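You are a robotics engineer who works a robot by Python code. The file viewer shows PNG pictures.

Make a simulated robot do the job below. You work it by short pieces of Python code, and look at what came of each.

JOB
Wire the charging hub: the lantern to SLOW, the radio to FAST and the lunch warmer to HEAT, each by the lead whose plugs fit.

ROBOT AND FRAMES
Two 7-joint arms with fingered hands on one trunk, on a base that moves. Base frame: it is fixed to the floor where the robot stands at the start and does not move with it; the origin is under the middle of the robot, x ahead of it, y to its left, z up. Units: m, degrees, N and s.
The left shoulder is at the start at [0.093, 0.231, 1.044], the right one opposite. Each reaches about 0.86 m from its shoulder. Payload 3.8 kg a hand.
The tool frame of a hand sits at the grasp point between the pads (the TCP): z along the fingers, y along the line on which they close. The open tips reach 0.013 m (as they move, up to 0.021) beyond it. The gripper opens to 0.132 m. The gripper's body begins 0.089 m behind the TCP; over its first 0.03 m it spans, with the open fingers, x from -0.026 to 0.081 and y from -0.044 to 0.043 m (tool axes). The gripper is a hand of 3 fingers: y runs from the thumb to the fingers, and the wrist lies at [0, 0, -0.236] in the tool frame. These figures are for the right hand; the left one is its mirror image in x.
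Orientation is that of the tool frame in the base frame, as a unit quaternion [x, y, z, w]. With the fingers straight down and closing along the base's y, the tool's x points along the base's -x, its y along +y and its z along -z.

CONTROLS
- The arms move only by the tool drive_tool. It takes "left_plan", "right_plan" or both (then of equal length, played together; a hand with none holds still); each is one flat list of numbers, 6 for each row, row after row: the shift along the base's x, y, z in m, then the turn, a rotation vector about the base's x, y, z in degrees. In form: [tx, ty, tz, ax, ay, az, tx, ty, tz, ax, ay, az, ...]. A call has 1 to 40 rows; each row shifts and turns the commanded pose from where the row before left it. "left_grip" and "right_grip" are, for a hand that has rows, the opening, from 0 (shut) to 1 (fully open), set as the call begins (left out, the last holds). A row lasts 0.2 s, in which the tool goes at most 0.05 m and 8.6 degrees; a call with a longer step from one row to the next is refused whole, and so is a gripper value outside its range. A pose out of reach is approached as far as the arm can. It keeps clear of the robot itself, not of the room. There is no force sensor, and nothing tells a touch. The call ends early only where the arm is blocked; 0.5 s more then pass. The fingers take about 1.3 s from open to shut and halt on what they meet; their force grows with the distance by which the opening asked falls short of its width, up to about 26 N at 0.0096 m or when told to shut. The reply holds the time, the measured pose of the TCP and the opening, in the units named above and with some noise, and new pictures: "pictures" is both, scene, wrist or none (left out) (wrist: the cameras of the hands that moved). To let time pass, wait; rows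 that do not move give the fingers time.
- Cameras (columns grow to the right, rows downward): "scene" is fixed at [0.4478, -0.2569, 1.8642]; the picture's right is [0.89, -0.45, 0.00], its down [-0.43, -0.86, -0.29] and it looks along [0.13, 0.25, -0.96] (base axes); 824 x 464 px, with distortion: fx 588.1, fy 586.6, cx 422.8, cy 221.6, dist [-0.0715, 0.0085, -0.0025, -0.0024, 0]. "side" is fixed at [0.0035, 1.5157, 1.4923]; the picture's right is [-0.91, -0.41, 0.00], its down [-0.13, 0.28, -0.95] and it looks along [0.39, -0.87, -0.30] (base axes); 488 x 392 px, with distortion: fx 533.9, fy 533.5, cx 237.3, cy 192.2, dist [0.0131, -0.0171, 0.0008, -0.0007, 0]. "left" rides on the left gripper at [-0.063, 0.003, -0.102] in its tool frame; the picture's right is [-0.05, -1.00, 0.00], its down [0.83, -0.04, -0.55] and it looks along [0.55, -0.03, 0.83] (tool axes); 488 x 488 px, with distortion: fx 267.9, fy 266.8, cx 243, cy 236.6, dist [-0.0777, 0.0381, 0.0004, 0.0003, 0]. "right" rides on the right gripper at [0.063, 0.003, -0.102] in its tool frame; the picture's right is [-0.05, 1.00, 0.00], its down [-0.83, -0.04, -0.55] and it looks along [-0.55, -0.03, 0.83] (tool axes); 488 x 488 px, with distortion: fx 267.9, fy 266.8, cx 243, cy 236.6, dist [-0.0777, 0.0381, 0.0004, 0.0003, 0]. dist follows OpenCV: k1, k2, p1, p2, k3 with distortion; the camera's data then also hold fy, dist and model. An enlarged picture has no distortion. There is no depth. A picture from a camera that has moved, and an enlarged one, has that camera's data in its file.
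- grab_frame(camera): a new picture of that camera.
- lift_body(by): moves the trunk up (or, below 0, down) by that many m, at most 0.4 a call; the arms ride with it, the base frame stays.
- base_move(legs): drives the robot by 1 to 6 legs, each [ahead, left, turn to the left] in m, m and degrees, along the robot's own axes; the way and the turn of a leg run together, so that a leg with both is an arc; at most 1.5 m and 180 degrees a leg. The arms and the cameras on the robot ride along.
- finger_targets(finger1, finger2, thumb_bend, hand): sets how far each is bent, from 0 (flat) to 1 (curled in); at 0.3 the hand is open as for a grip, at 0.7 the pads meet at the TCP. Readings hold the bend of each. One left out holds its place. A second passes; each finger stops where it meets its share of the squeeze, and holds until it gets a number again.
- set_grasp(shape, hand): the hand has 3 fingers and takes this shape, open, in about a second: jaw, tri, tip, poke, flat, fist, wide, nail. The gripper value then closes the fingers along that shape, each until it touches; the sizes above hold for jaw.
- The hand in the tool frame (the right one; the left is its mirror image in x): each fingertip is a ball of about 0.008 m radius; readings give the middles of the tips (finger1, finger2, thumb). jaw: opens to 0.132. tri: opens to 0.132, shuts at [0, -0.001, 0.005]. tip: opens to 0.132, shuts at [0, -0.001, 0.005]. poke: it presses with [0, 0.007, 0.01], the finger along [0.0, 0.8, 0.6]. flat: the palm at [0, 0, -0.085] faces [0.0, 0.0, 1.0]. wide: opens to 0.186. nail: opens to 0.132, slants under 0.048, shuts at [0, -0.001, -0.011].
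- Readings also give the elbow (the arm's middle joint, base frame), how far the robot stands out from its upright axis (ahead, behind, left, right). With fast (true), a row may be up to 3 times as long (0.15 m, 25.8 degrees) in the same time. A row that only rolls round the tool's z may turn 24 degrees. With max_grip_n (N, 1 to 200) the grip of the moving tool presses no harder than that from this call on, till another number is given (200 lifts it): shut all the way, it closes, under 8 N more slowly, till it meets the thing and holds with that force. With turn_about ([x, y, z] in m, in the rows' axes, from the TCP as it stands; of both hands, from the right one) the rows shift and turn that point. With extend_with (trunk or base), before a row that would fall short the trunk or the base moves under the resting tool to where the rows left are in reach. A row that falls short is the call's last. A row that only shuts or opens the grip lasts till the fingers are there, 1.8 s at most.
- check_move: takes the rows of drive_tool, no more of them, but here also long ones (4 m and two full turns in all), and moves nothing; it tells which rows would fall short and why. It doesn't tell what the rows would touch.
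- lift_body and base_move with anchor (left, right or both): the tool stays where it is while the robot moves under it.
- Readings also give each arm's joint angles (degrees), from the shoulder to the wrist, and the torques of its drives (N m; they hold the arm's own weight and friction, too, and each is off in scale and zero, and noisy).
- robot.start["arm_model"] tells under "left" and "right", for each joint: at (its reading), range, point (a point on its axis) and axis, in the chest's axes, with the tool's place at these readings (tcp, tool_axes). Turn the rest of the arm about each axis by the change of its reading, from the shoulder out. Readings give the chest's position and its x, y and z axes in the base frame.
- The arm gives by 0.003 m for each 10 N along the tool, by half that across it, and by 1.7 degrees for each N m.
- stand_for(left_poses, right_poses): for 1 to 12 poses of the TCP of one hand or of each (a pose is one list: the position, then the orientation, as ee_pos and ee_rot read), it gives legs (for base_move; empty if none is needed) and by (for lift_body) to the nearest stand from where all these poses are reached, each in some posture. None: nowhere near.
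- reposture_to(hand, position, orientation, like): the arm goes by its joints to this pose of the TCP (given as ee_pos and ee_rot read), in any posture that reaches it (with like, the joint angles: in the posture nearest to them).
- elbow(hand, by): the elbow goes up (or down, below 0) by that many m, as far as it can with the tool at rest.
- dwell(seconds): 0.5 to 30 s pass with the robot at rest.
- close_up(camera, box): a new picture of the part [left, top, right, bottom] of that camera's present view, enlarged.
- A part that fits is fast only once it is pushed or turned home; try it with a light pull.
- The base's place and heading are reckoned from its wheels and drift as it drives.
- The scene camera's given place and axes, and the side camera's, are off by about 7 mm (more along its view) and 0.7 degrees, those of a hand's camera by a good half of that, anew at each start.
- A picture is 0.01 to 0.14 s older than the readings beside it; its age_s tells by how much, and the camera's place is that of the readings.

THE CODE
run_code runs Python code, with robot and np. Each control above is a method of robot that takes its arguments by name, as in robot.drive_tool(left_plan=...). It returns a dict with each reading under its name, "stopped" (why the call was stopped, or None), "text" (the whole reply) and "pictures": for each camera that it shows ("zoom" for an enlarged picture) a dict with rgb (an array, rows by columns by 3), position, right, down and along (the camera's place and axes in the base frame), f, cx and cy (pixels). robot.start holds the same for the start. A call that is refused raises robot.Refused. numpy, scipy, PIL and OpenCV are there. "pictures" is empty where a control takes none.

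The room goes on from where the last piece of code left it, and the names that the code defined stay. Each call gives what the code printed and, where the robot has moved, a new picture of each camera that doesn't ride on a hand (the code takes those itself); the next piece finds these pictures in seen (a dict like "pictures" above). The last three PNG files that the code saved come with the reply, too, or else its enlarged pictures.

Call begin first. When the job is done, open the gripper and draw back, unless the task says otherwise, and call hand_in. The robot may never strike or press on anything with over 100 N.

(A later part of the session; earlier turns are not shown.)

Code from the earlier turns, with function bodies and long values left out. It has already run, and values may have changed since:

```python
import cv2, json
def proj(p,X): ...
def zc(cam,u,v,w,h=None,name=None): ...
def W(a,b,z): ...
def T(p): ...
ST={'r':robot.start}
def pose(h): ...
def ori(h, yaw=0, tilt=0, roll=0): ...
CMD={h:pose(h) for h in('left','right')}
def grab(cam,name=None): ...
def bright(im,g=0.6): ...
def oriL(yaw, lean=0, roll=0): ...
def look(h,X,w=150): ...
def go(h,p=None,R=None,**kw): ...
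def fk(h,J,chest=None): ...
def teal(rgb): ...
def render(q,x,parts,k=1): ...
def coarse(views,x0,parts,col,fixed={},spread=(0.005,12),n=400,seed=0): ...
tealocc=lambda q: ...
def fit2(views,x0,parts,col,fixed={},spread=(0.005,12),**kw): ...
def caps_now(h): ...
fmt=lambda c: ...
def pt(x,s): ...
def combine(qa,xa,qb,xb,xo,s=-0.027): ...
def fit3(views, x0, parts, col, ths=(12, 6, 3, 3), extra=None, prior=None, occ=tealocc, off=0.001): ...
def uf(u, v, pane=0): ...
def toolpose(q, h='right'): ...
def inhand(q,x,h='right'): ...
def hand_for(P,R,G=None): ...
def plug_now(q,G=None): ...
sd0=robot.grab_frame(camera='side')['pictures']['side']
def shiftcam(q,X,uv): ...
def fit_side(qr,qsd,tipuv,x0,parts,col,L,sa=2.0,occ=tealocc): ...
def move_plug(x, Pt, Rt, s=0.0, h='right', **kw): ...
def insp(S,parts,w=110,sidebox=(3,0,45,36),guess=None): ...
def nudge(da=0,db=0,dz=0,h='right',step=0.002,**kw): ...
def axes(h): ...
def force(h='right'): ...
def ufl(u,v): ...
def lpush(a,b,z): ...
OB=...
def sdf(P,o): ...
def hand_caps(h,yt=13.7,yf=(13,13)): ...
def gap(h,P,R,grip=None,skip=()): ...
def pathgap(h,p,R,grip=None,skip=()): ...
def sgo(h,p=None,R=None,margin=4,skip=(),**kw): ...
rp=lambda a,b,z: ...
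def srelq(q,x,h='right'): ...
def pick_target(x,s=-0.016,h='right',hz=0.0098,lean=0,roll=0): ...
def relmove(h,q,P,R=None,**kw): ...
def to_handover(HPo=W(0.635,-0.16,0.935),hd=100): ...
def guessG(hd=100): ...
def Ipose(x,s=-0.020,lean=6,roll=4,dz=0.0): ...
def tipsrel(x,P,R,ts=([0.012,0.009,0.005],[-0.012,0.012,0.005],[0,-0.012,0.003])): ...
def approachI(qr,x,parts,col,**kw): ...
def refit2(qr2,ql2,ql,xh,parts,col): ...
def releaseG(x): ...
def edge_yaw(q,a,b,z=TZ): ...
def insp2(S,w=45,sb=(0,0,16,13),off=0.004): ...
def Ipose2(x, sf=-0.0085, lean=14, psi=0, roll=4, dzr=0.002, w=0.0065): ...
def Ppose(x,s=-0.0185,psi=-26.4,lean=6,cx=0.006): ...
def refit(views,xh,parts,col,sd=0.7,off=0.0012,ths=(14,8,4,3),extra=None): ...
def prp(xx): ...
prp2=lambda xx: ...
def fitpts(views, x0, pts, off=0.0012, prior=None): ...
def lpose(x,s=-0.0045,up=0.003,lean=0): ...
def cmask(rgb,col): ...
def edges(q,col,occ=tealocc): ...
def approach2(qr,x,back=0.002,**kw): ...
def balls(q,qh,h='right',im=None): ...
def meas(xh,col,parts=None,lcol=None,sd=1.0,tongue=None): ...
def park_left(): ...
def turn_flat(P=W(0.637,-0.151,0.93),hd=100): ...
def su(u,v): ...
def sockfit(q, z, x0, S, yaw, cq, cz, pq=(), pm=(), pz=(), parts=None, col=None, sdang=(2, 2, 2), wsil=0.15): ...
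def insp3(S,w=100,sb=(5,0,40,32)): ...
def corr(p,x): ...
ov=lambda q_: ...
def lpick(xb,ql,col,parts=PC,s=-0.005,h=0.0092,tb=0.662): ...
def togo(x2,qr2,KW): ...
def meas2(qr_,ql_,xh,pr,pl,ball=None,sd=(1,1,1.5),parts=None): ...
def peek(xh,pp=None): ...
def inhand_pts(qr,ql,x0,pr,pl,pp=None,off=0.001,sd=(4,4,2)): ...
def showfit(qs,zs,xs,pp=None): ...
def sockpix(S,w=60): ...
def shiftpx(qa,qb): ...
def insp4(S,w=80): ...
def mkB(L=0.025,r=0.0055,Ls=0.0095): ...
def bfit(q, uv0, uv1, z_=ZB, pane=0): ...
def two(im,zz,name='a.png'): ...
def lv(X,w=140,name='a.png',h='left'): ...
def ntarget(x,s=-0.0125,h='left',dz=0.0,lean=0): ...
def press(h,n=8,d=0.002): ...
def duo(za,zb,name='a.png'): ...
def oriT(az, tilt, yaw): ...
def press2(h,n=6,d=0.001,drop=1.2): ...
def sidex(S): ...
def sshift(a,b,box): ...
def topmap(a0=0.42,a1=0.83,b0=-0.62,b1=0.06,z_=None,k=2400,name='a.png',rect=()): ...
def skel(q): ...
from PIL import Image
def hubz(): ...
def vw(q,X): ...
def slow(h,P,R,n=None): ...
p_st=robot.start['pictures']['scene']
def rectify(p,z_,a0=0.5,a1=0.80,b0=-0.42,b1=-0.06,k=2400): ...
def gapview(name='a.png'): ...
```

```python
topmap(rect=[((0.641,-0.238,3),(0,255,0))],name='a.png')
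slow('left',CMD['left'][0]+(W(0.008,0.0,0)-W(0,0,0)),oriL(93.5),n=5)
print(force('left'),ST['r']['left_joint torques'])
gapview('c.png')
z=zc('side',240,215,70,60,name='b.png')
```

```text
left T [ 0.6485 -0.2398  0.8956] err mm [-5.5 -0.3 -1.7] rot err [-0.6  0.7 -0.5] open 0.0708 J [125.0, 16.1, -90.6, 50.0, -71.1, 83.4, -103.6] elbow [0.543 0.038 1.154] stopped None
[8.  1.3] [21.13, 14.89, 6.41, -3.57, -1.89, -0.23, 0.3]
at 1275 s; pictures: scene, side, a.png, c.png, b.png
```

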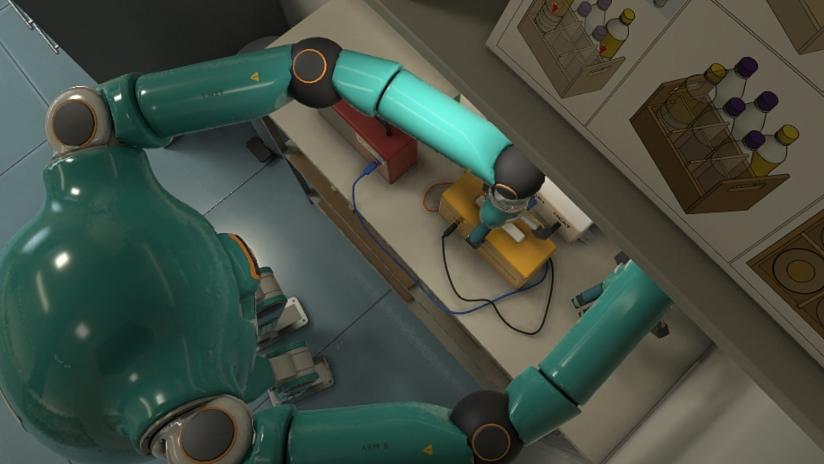

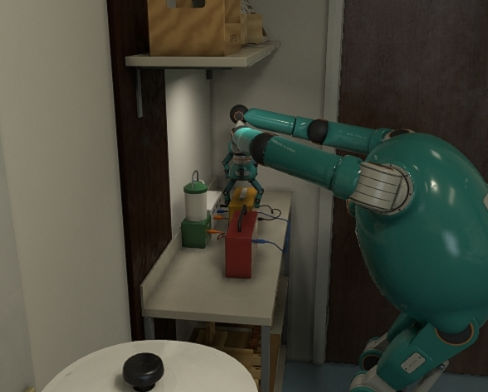

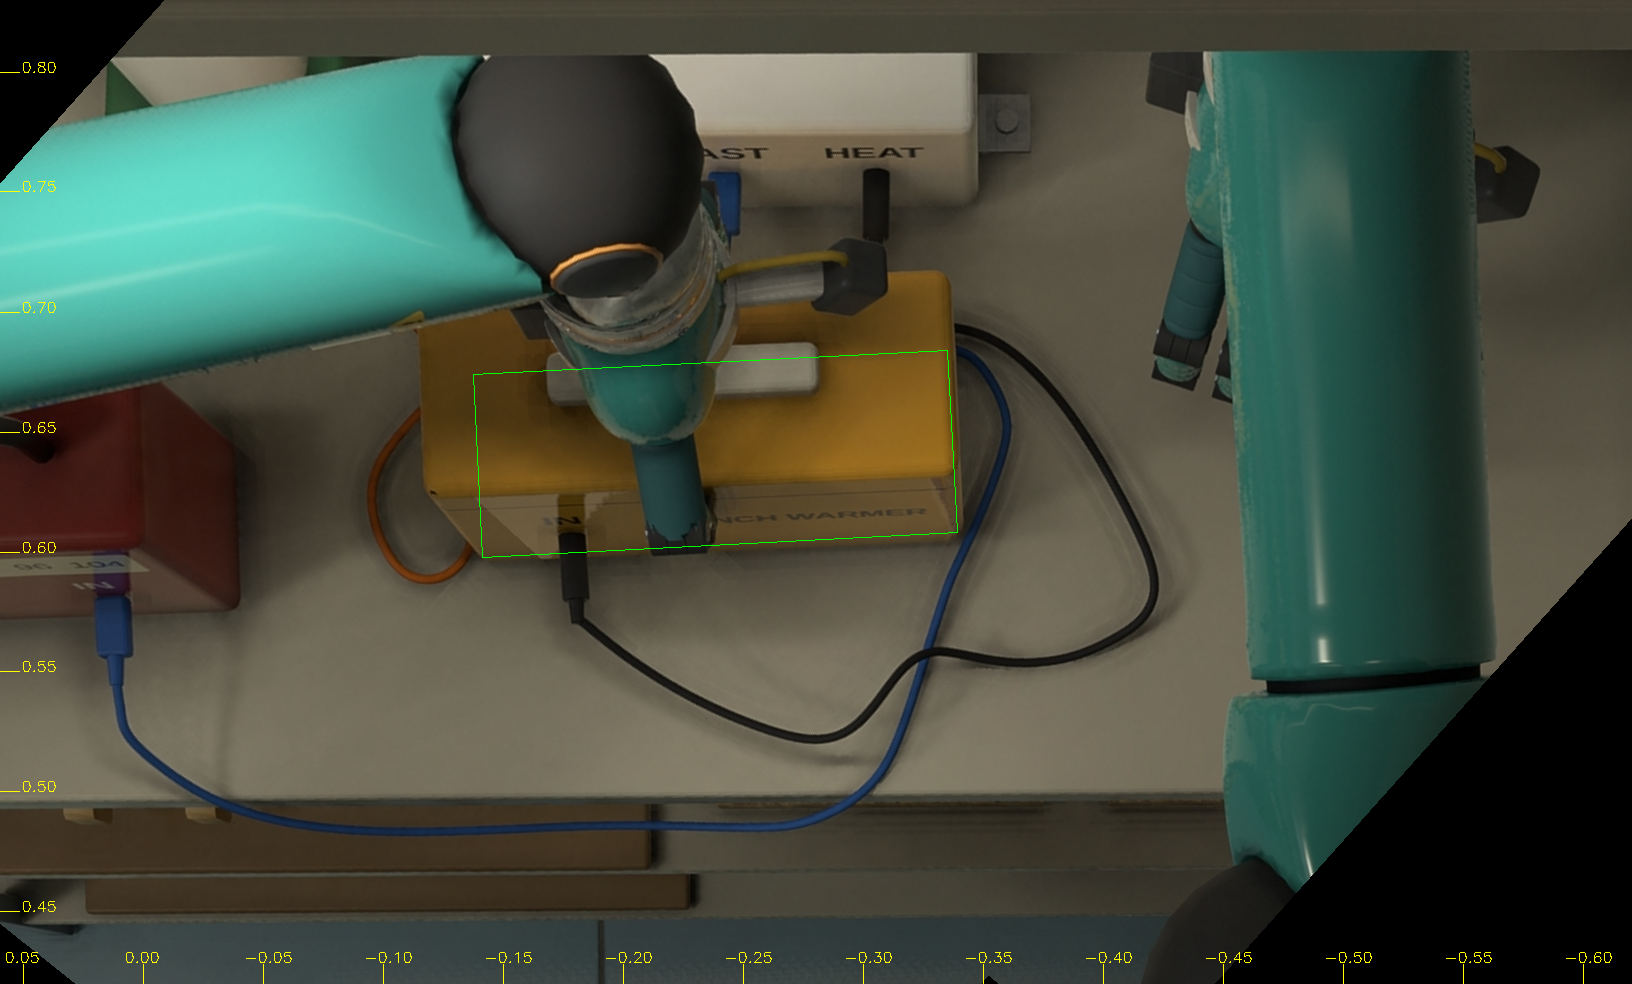

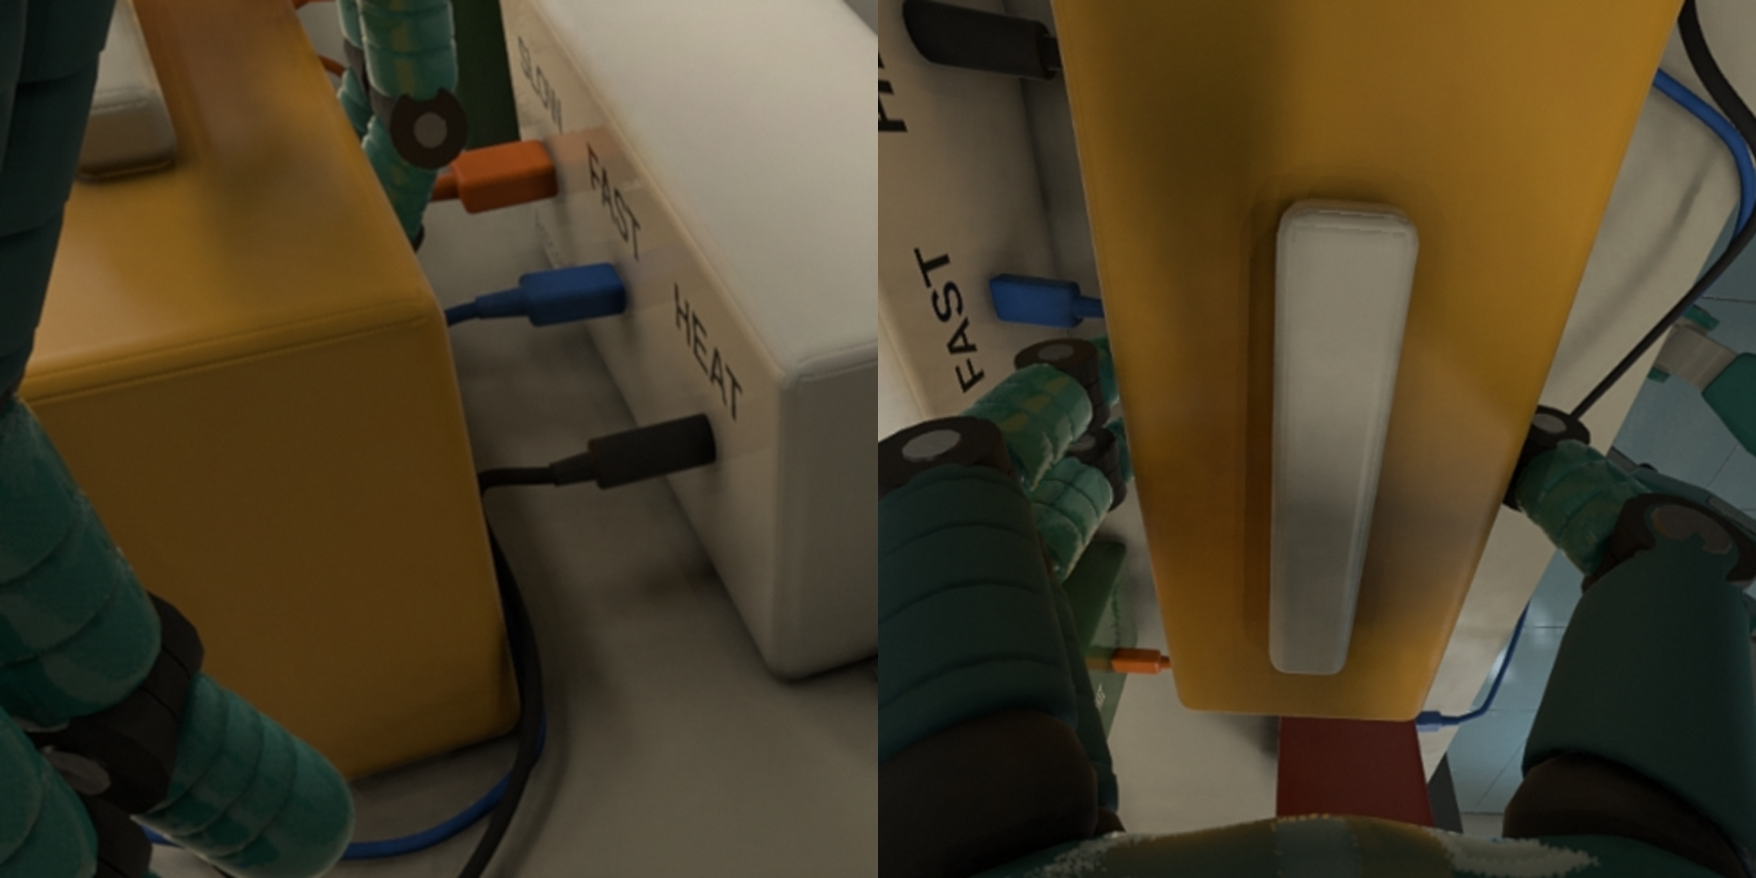

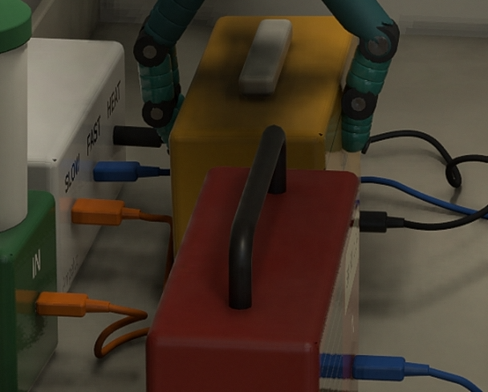

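```python
nudge(dz=-2.0,da=-1.0,h='left'); print(np.round(T(CMD['left'][0]),4),np.round(T(pose('left')[0]),4),force('left'),ST['r']['left_joint torques'])
nudge(dz=-1.8,da=-2.0,h='left'); print(np.round(T(CMD['left'][0]),4),np.round(T(pose('left')[0]),4),force('left'),ST['r']['left_joint torques'])
nudge(da=-1.5,h='left'); print(np.round(T(CMD['left'][0]),4),np.round(T(pose('left')[0]),4),force('left'),ST['r']['left_joint torques'])
gapview('b.png')
go('left',grip=0.68)
gapview('c.png')
```

```text
[ 0.653  -0.2395  0.8953] [ 0.647  -0.2398  0.8949] [7.  1.7] [20.38, 14.86, 4.88, -2.68, -1.68, -0.07, 0.38]
[ 0.651  -0.2395  0.8935] [ 0.647  -0.2418  0.8948] [4.7 0.1] [18.49, 11.88, 5.13, -2.62, -1.06, -0.27, 0.3]
[ 0.6495 -0.2395  0.8935] [ 0.6451 -0.2388  0.8943] [1.4 1. ] [18.29, 12.05, 5.12, -1.85, -0.37, 0.15, 0.42]
left T [ 0.6468 -0.2382  0.8917] err mm [-2.7  1.3 -1.8] rot err [-0.5  0.2 -0.1] open 0.0883 J [124.9, 16.7, -90.9, 52.0, -71.7, 82.5, -101.8] elbow [0.542 0.044 1.158] stopped None
at 1278 s; pictures: scene, side, b.png, c.png
```

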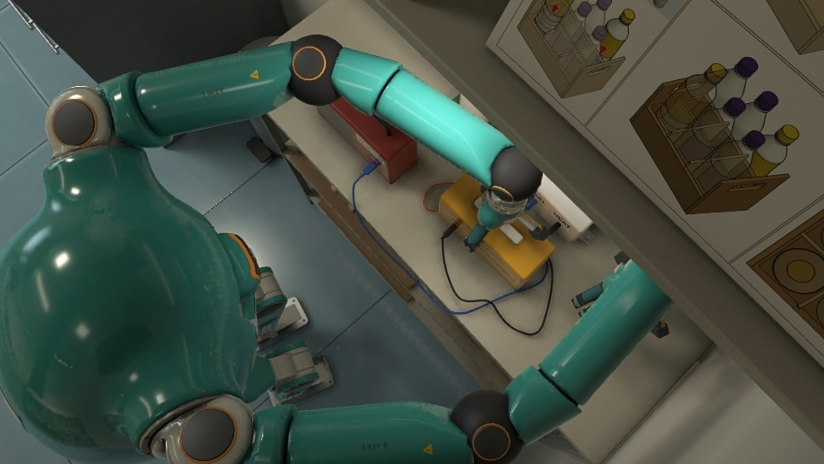

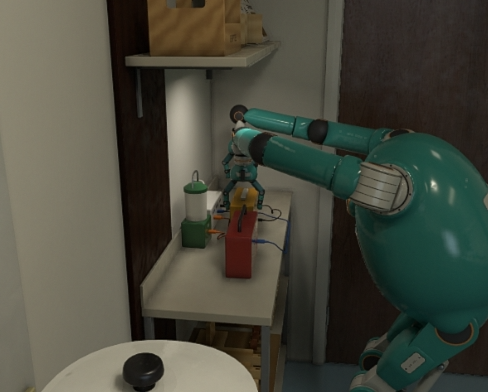

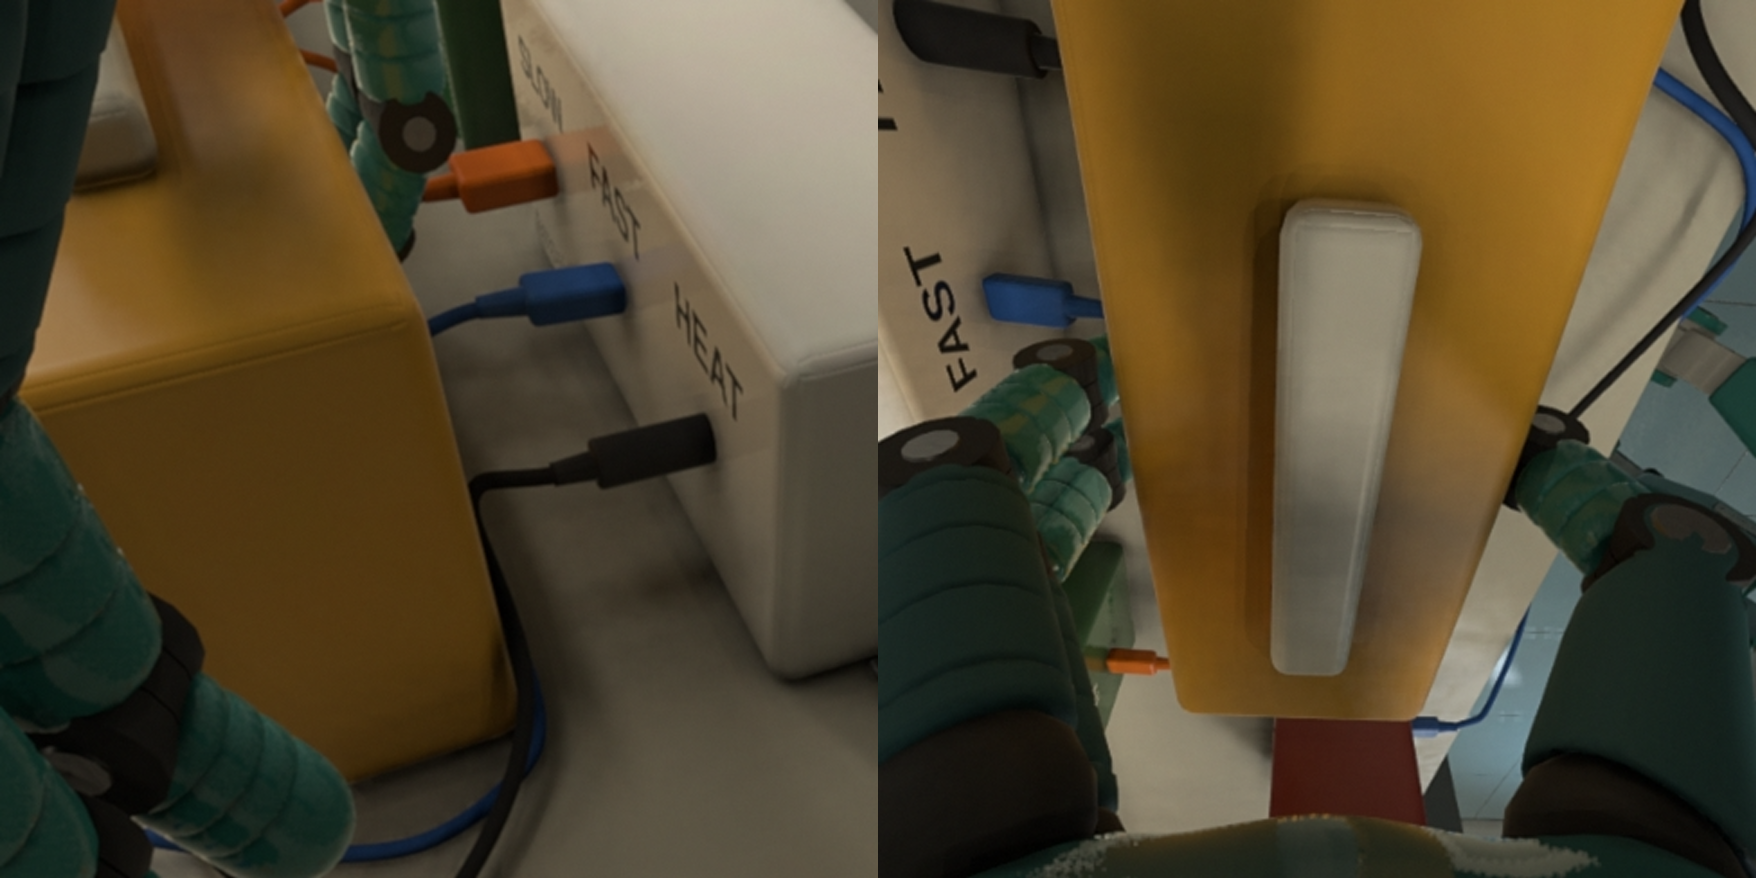

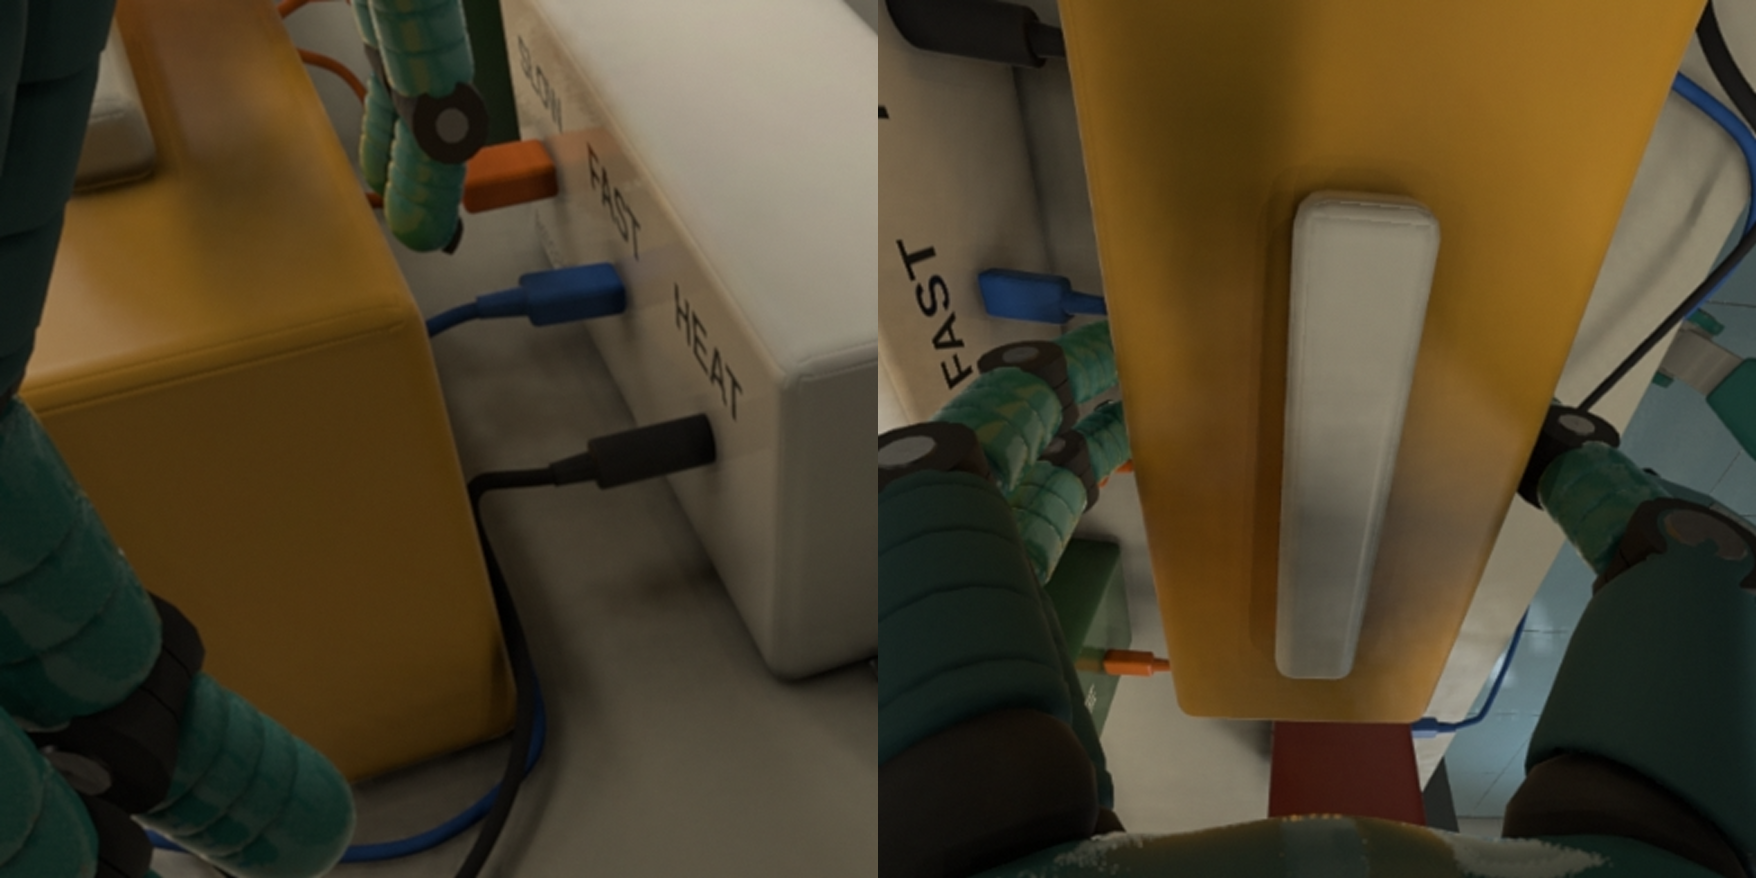

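```python
nudge(da=-2,h='left')
nudge(dz=50,h='left',step=0.01)
nudge(dz=40,da=-20,h='left',step=0.015)
OB['warm']=((0.644,-0.239),3,(0.039,0.1),(0.8212,0.935))
sgo('left',W(0.57,-0.15,1.05),oriL(98))
sgo('left',W(0.50,0.02,1.07),oriL(100))
gapview('c.png')
def wcorners(p):
    im=rectify(p,0.92).astype(int); r,g,b=im[...,0],im[...,1],im[...,2]
    m=((r>185)&(r-b>110)&(g>120))|((r>215)&(g>210))
    m[:120]=False
    m=cv2.morphologyEx(m.astype('u1'),cv2.MORPH_CLOSE,np.ones((15,15),'u1'))
    return im,m
def handle_c(p):
    im=rectify(p,0.935).astype(int); r,g,b=im[...,0],im[...,1],im[...,2]
    m=((r>205)&(g>200)&(b>170)).astype('u1'); m[:190]=0
    n,lab,st,ce=cv2.connectedComponentsWithStats(m); i=1+np.argmax(st[1:,4])
    (cx,cy),(w,h),ang=cv2.minAreaRect(np.argwhere(lab==i)[:,::-1].astype('f4'))
    if w<h: w,h,ang=h,w,ang-90
    return np.array([0.8-cy/2400,-0.06-cx/2400]),-ang,w/2400,h/2400
p_now=grab('scene')
c0=handle_c(p_st); c1=handle_c(p_now); print(c0,c1,'shift',c1[0]-c0[0],np.linalg.norm(c1[0]-c0[0]))
Image.fromarray(np.hstack([rectify(p_st,0.92),rectify(p_now,0.92)])).save('a.png')
topmap(name='b.png')
```

```text
left T [ 0.5664 -0.1484  1.0491] err mm [-3.6  1.6 -0.9] rot err [-0.5  0.3 -0.2] open 0.0883 J [139.3, 39.6, -84.6, 85.9, -61.6, 90.6, -81.4] elbow [0.548 0.151 1.266] stopped None
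left T [0.4994 0.0217 1.0687] err mm [-0.6  1.7 -1.3] rot err [-0.6  0.4 -0.3] open 0.0883 J [141.8, 70.3, -79.9, 122.1, -54.3, 91.2, -72.1] elbow [0.518 0.32  1.281] stopped None
(array([ 0.6868, -0.2324]), 8.880653381347656, 0.09714165369669596, 0.015283309618631998) (array([ 0.6448, -0.2381]), 1.9749298095703125, 0.09656618118286132, 0.01491929531097412) shift [-0.0419 -0.0057] 0.0423266191902828
at 1285 s; pictures: scene, side, c.png, a.png, b.png
```

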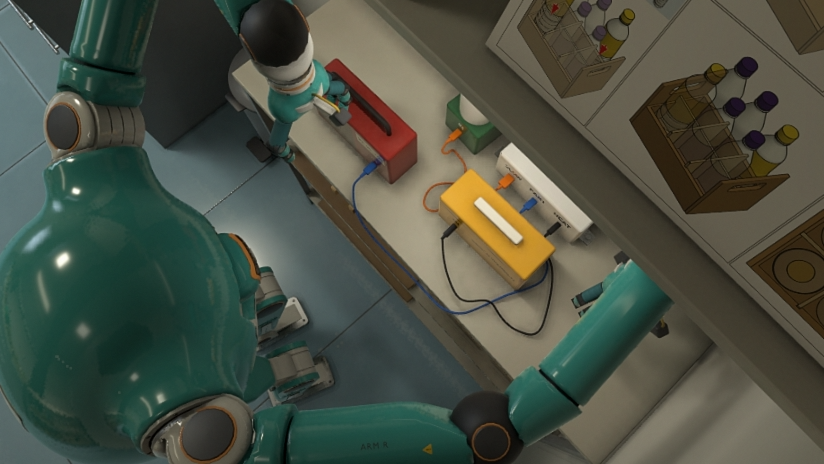

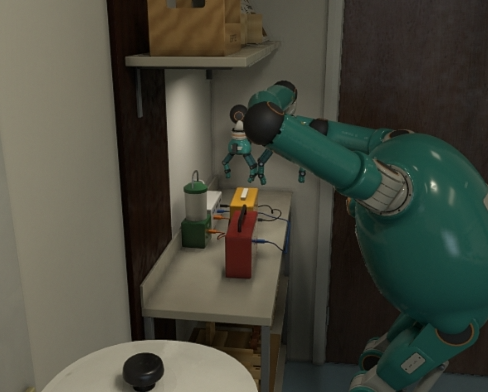

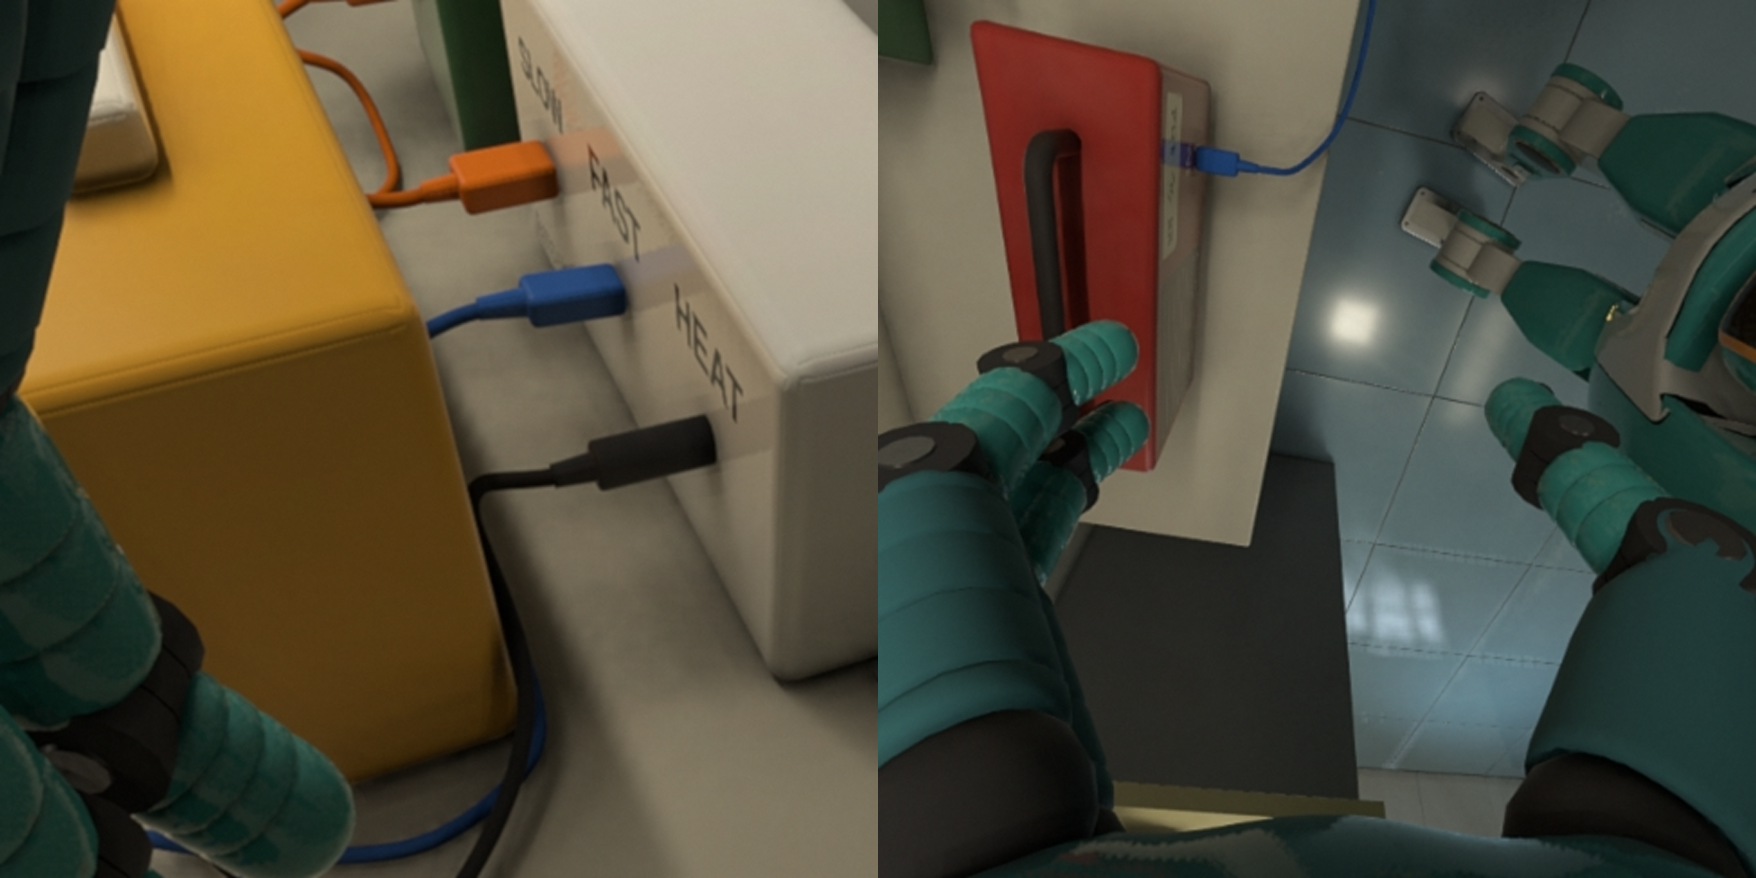

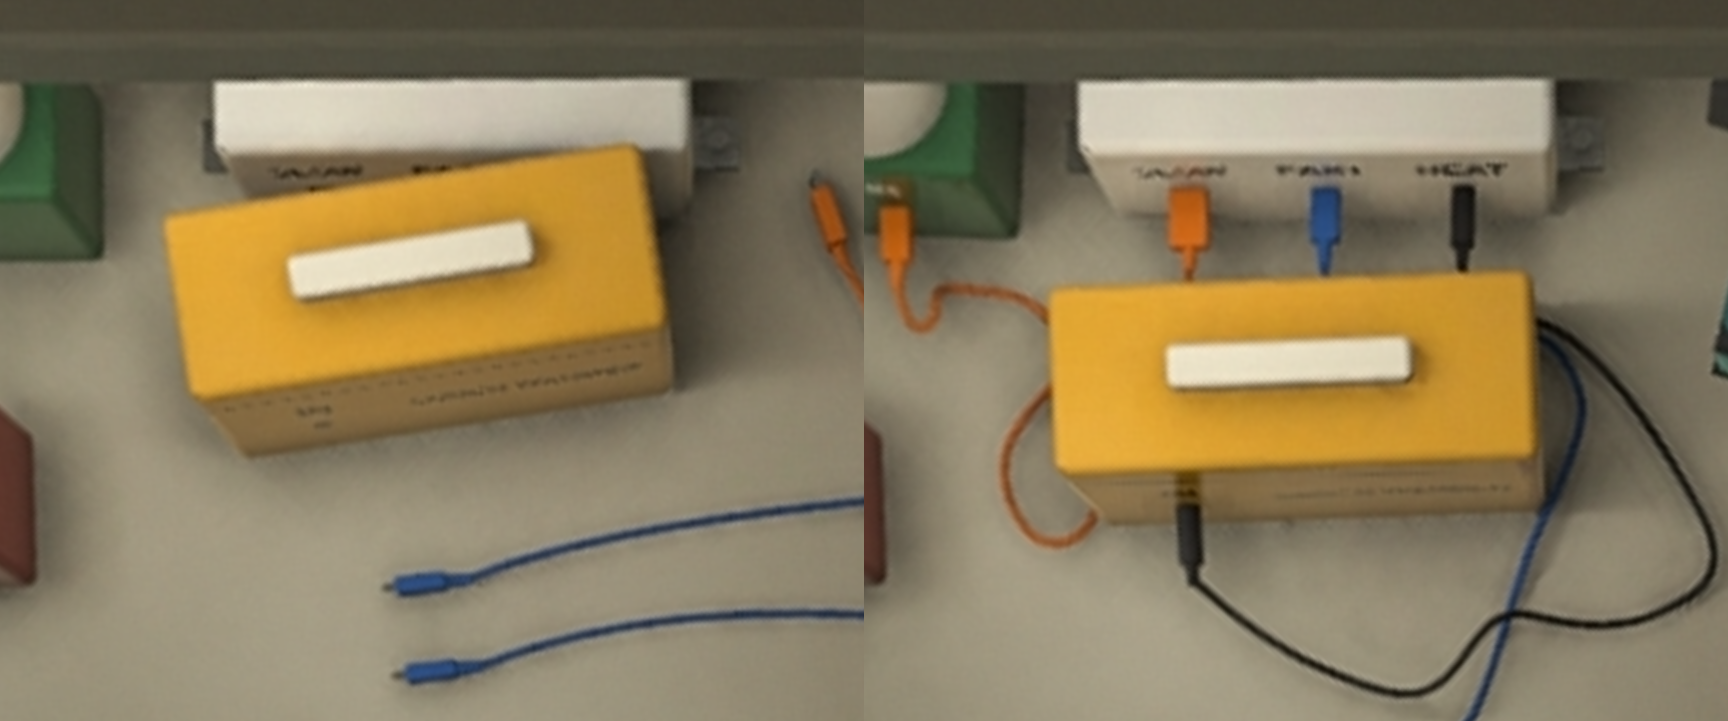

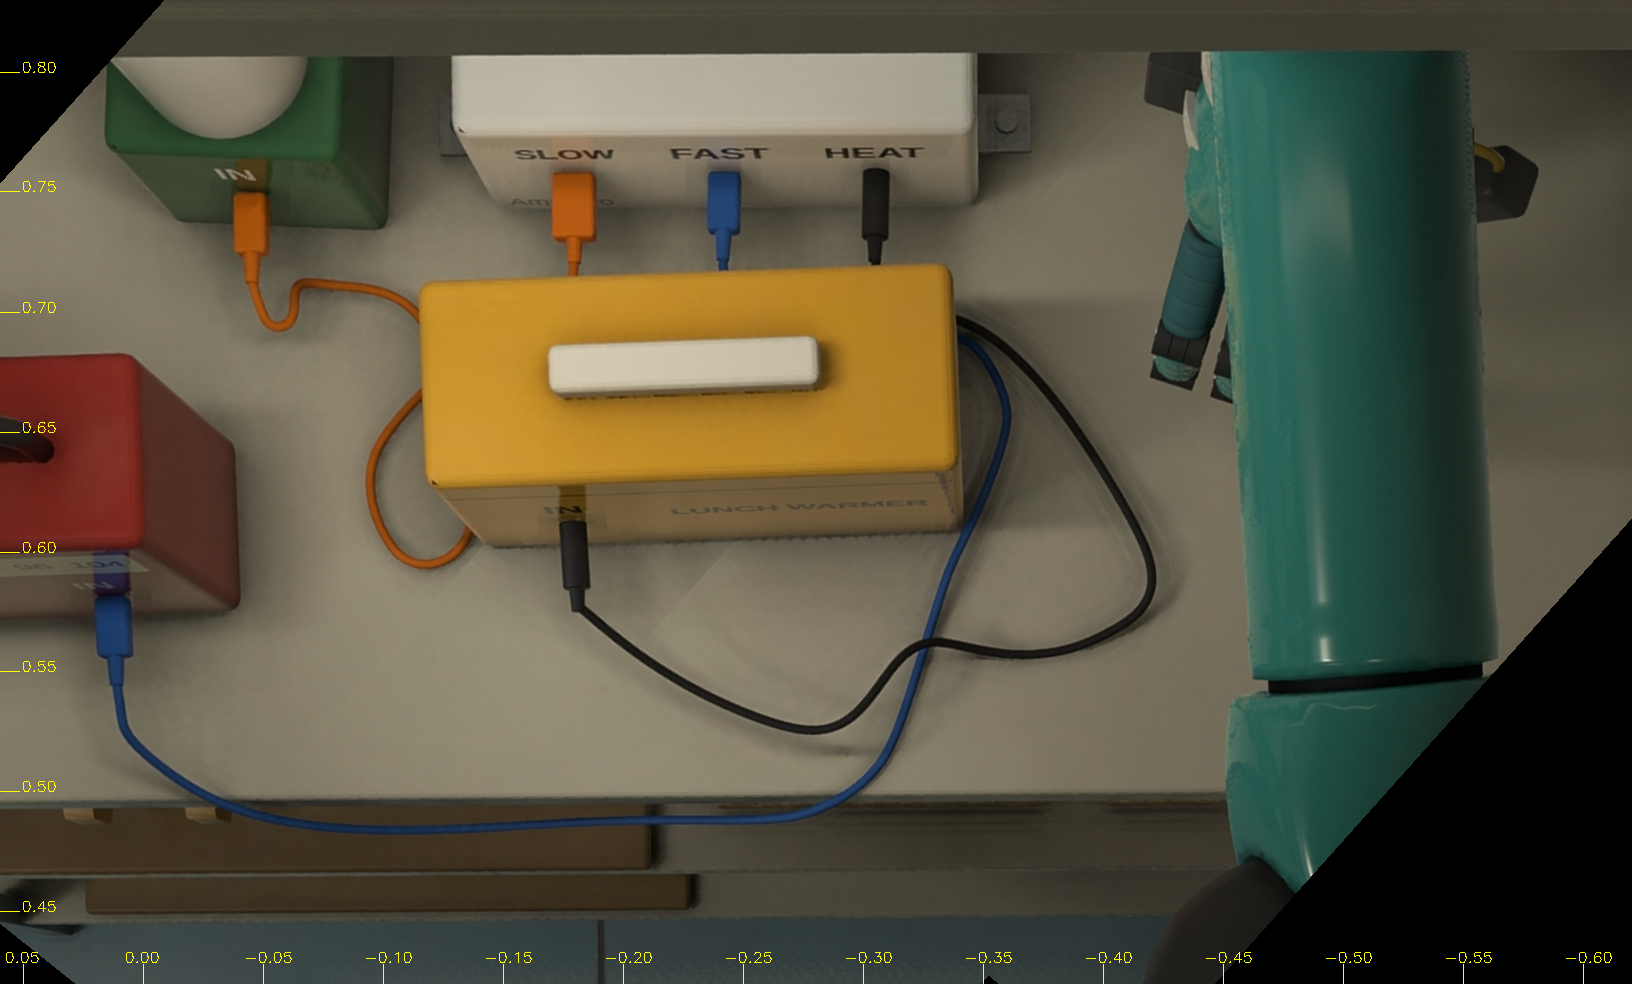

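```python
ims=[]
for X in [W(0.735,-0.31,0.8615),W(0.735,-0.25,0.8615),W(0.735,-0.19,0.8615)]:
    ims.append(np.ascontiguousarray(look('right',X,82)['rgb'][::-1,::-1]))
row1=np.hstack(ims)
sgo('right',W(0.56,-0.47,0.98),ori('right',55))
sgo('right',W(0.42,-0.44,0.99),ori('right',30))
ps=grab('scene')
ims=[]
for X in [W(0.722,-0.062,0.8615),W(0.562,-0.0085,0.8615),W(0.597,-0.185,0.8615)]:
    u,v=proj(ps,X)[:2]; zz=zc('side',*[int(t) for t in proj(sd0,X)[:2]],30,24); ims.append(cv2.resize(zz['rgb'],(488,392)))
row2=np.hstack(ims)
Image.fromarray(np.vstack([row1,bright(row2) if True else row2]).astype('u1')).save('a.png')
Image.fromarray(np.hstack([rectify(p_st,0.8212,0.5,0.83,-0.14,0.22),rectify(ps,0.8212,0.5,0.83,-0.14,0.22)])).save('b.png')
```

```text
right T [ 0.5631 -0.471   0.9793] err mm [ 3.1 -1.  -0.7] rot err [-0.3  0.1  0. ] open 0.0779 J [98.0, 77.9, -52.6, 88.3, 94.8, -105.1, -125.3] elbow [ 0.286 -0.539  1.138] stopped None
right T [ 0.422  -0.4418  0.9903] err mm [ 2.  -1.8  0.3] rot err [-0.4  0.3 -0.1] open 0.0779 J [89.1, 102.0, -46.8, 119.7, 109.6, -97.4, -90.2] elbow [ 0.158 -0.564  1.183] stopped None
at 1288 s; pictures: scene, side, a.png, b.png
```

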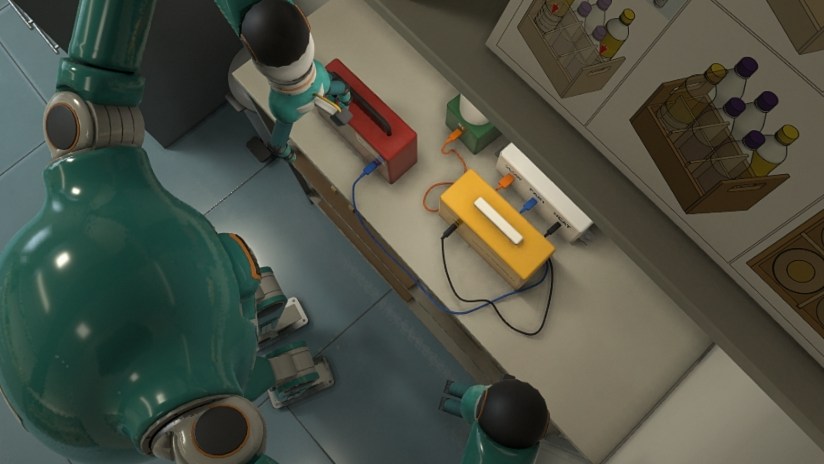

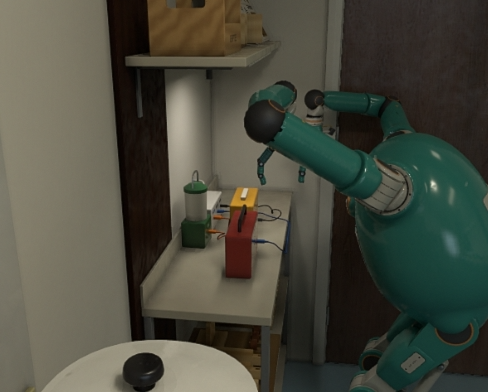

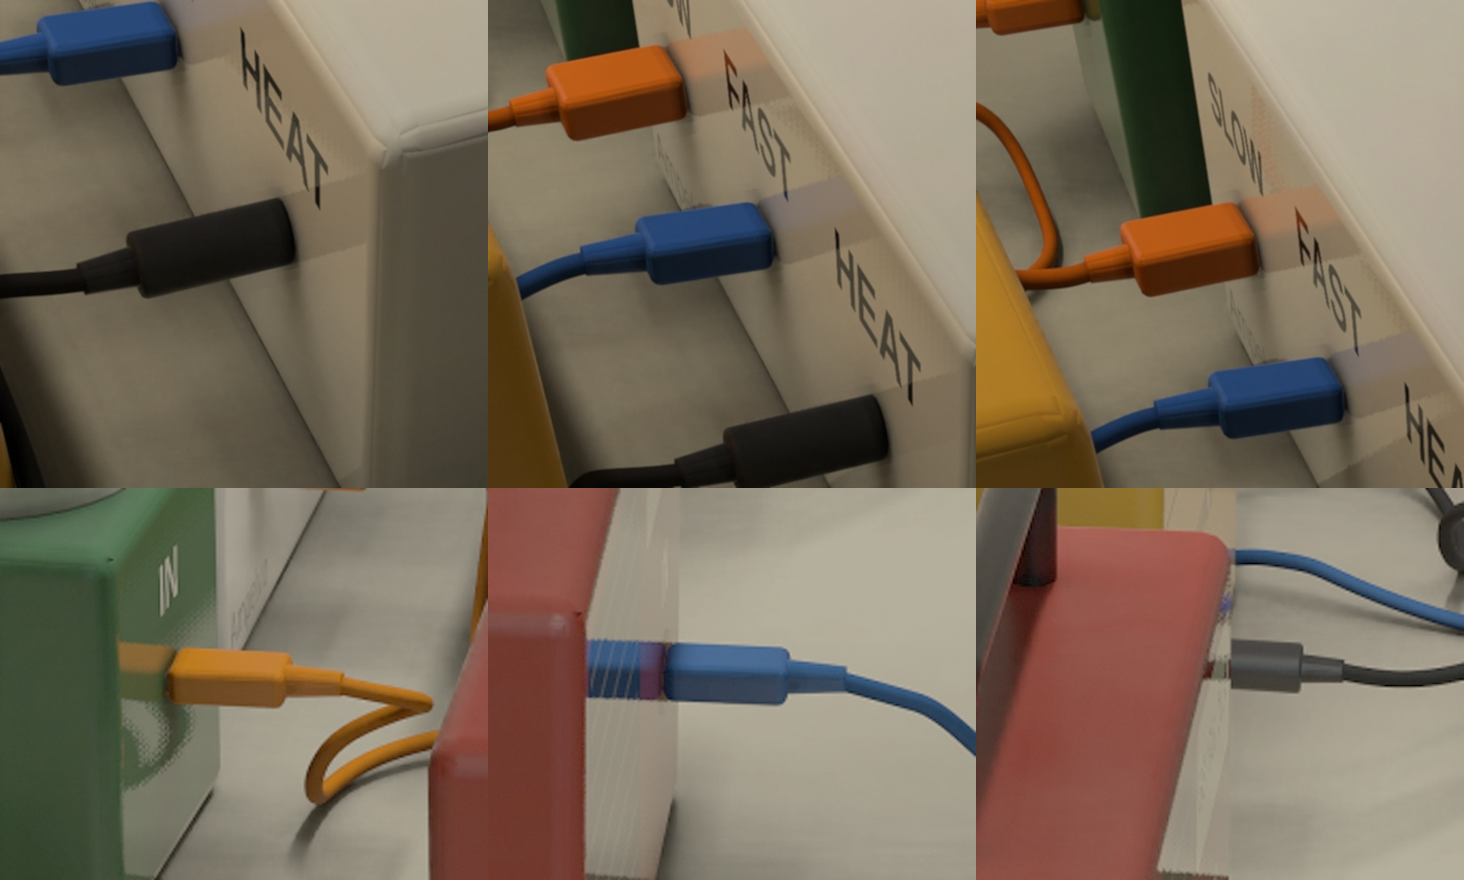

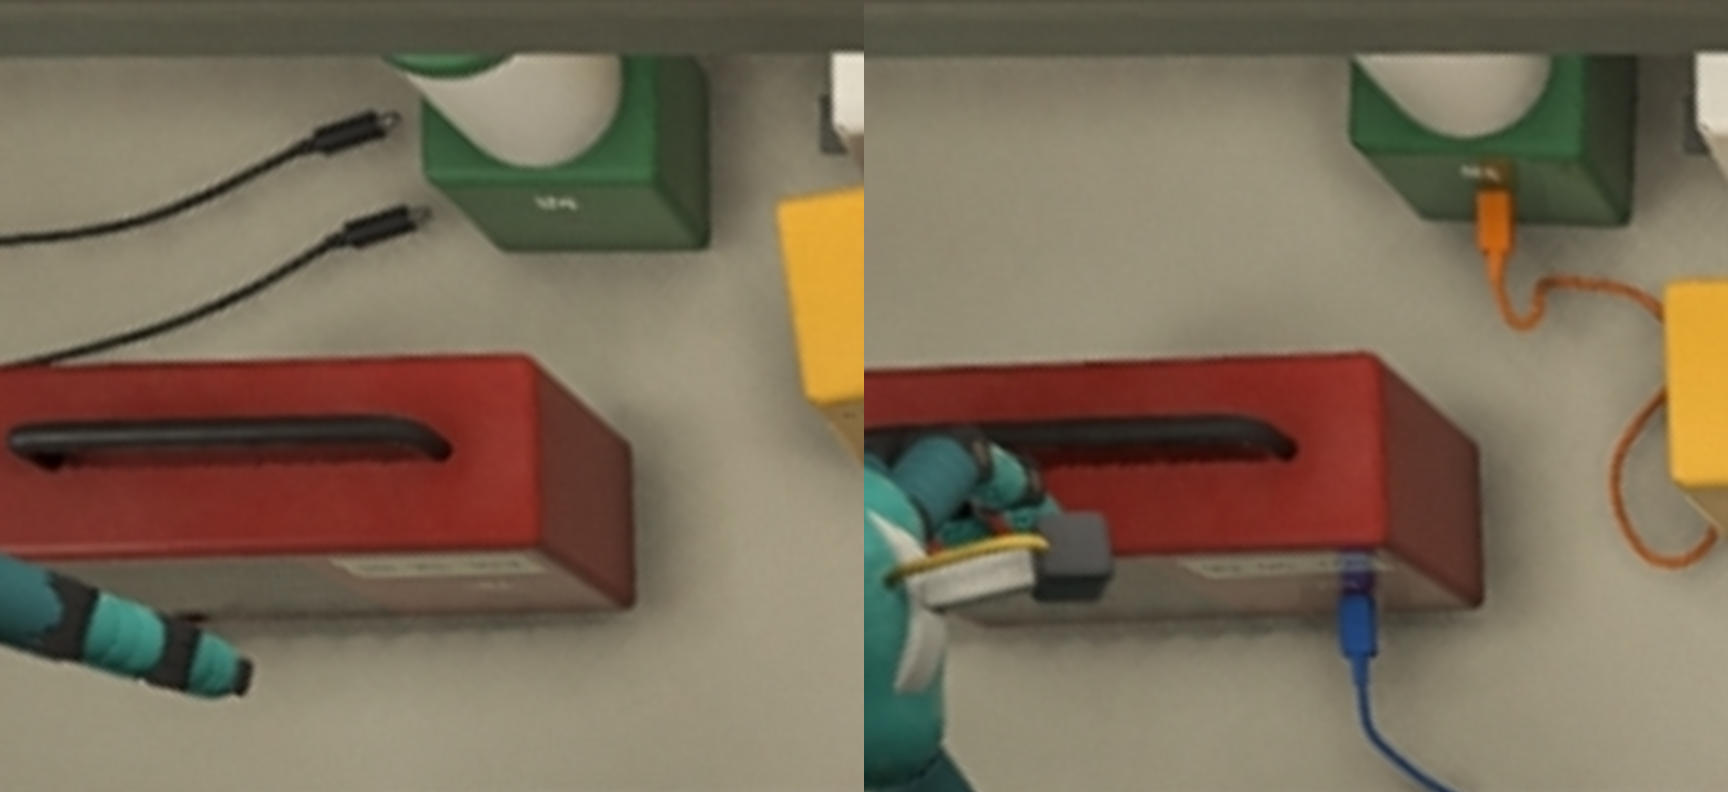

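```python
sgo('left',W(0.42,0.22,1.08),oriL(100))
go('right',grip=0.25)
sgo('right',W(0.47,-0.28,0.99),ori('right',10))
sgo('right',W(0.535,-0.17,0.95),ori('right',0))
qa=look('right',W(0.60,-0.187,0.8615),110)
sgo('right',W(0.56,-0.12,0.99),ori('right',0))
sgo('right',W(0.635,-0.105,0.99),ori('right',-5))
qb=look('right',W(0.66,-0.14,0.83),170)
Image.fromarray(np.hstack([cv2.resize(np.ascontiguousarray(t['rgb'][::-1,::-1]),None,fx=1.8,fy=1.8,interpolation=cv2.INTER_CUBIC) for t in (qa,qb)])).save('a.png')
```

```text
left T [0.4187 0.2213 1.0808] err mm [-1.3  1.3  0.8] rot err [-0.5  0.2  0.3] open 0.0883 J [145.3, 114.0, -69.0, 142.6, -38.5, 107.1, -86.3] elbow [0.368 0.496 1.206] stopped None
right T [ 0.4234 -0.4424  0.991 ] err mm [ 3.4 -2.4  1. ] rot err [-0.3  0.2  0. ] open 0.035 J [89.8, 102.2, -46.4, 119.6, 110.1, -97.9, -90.2] elbow [ 0.155 -0.563  1.177] stopped None
right T [ 0.474  -0.2819  0.9871] err mm [ 4.  -1.9 -2.9] rot err [-0.4  0.4  0.2] open 0.0347 J [104.4, 72.3, -52.5, 122.0, 106.7, -103.3, -38.5] elbow [ 0.313 -0.521  1.15 ] stopped None
right T [ 0.5359 -0.1736  0.9502] err mm [ 0.9 -3.6  0.2] rot err [-0.3  0.4  0.1] open 0.0347 J [109.0, 49.9, -61.3, 109.3, 97.6, -100.7, -20.7] elbow [ 0.409 -0.438  1.125] stopped None
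right T [ 0.5602 -0.1211  0.9902] err mm [ 0.2 -1.1  0.2] rot err [-0.3  0.4  0.2] open 0.0347 J [118.8, 41.9, -65.6, 98.4, 101.9, -100.1, -20.6] elbow [ 0.432 -0.386  1.17 ] stopped None
right T [ 0.6384 -0.11    0.9882] err mm [ 3.4 -5.  -1.8] rot err [-0.2  0.8  0.1] open 0.0347 J [120.7, 32.6, -67.6, 75.7, 97.6, -100.9, -29.3] elbow [ 0.453 -0.336  1.167] stopped None
at 1297 s; pictures: scene, side, a.png
```

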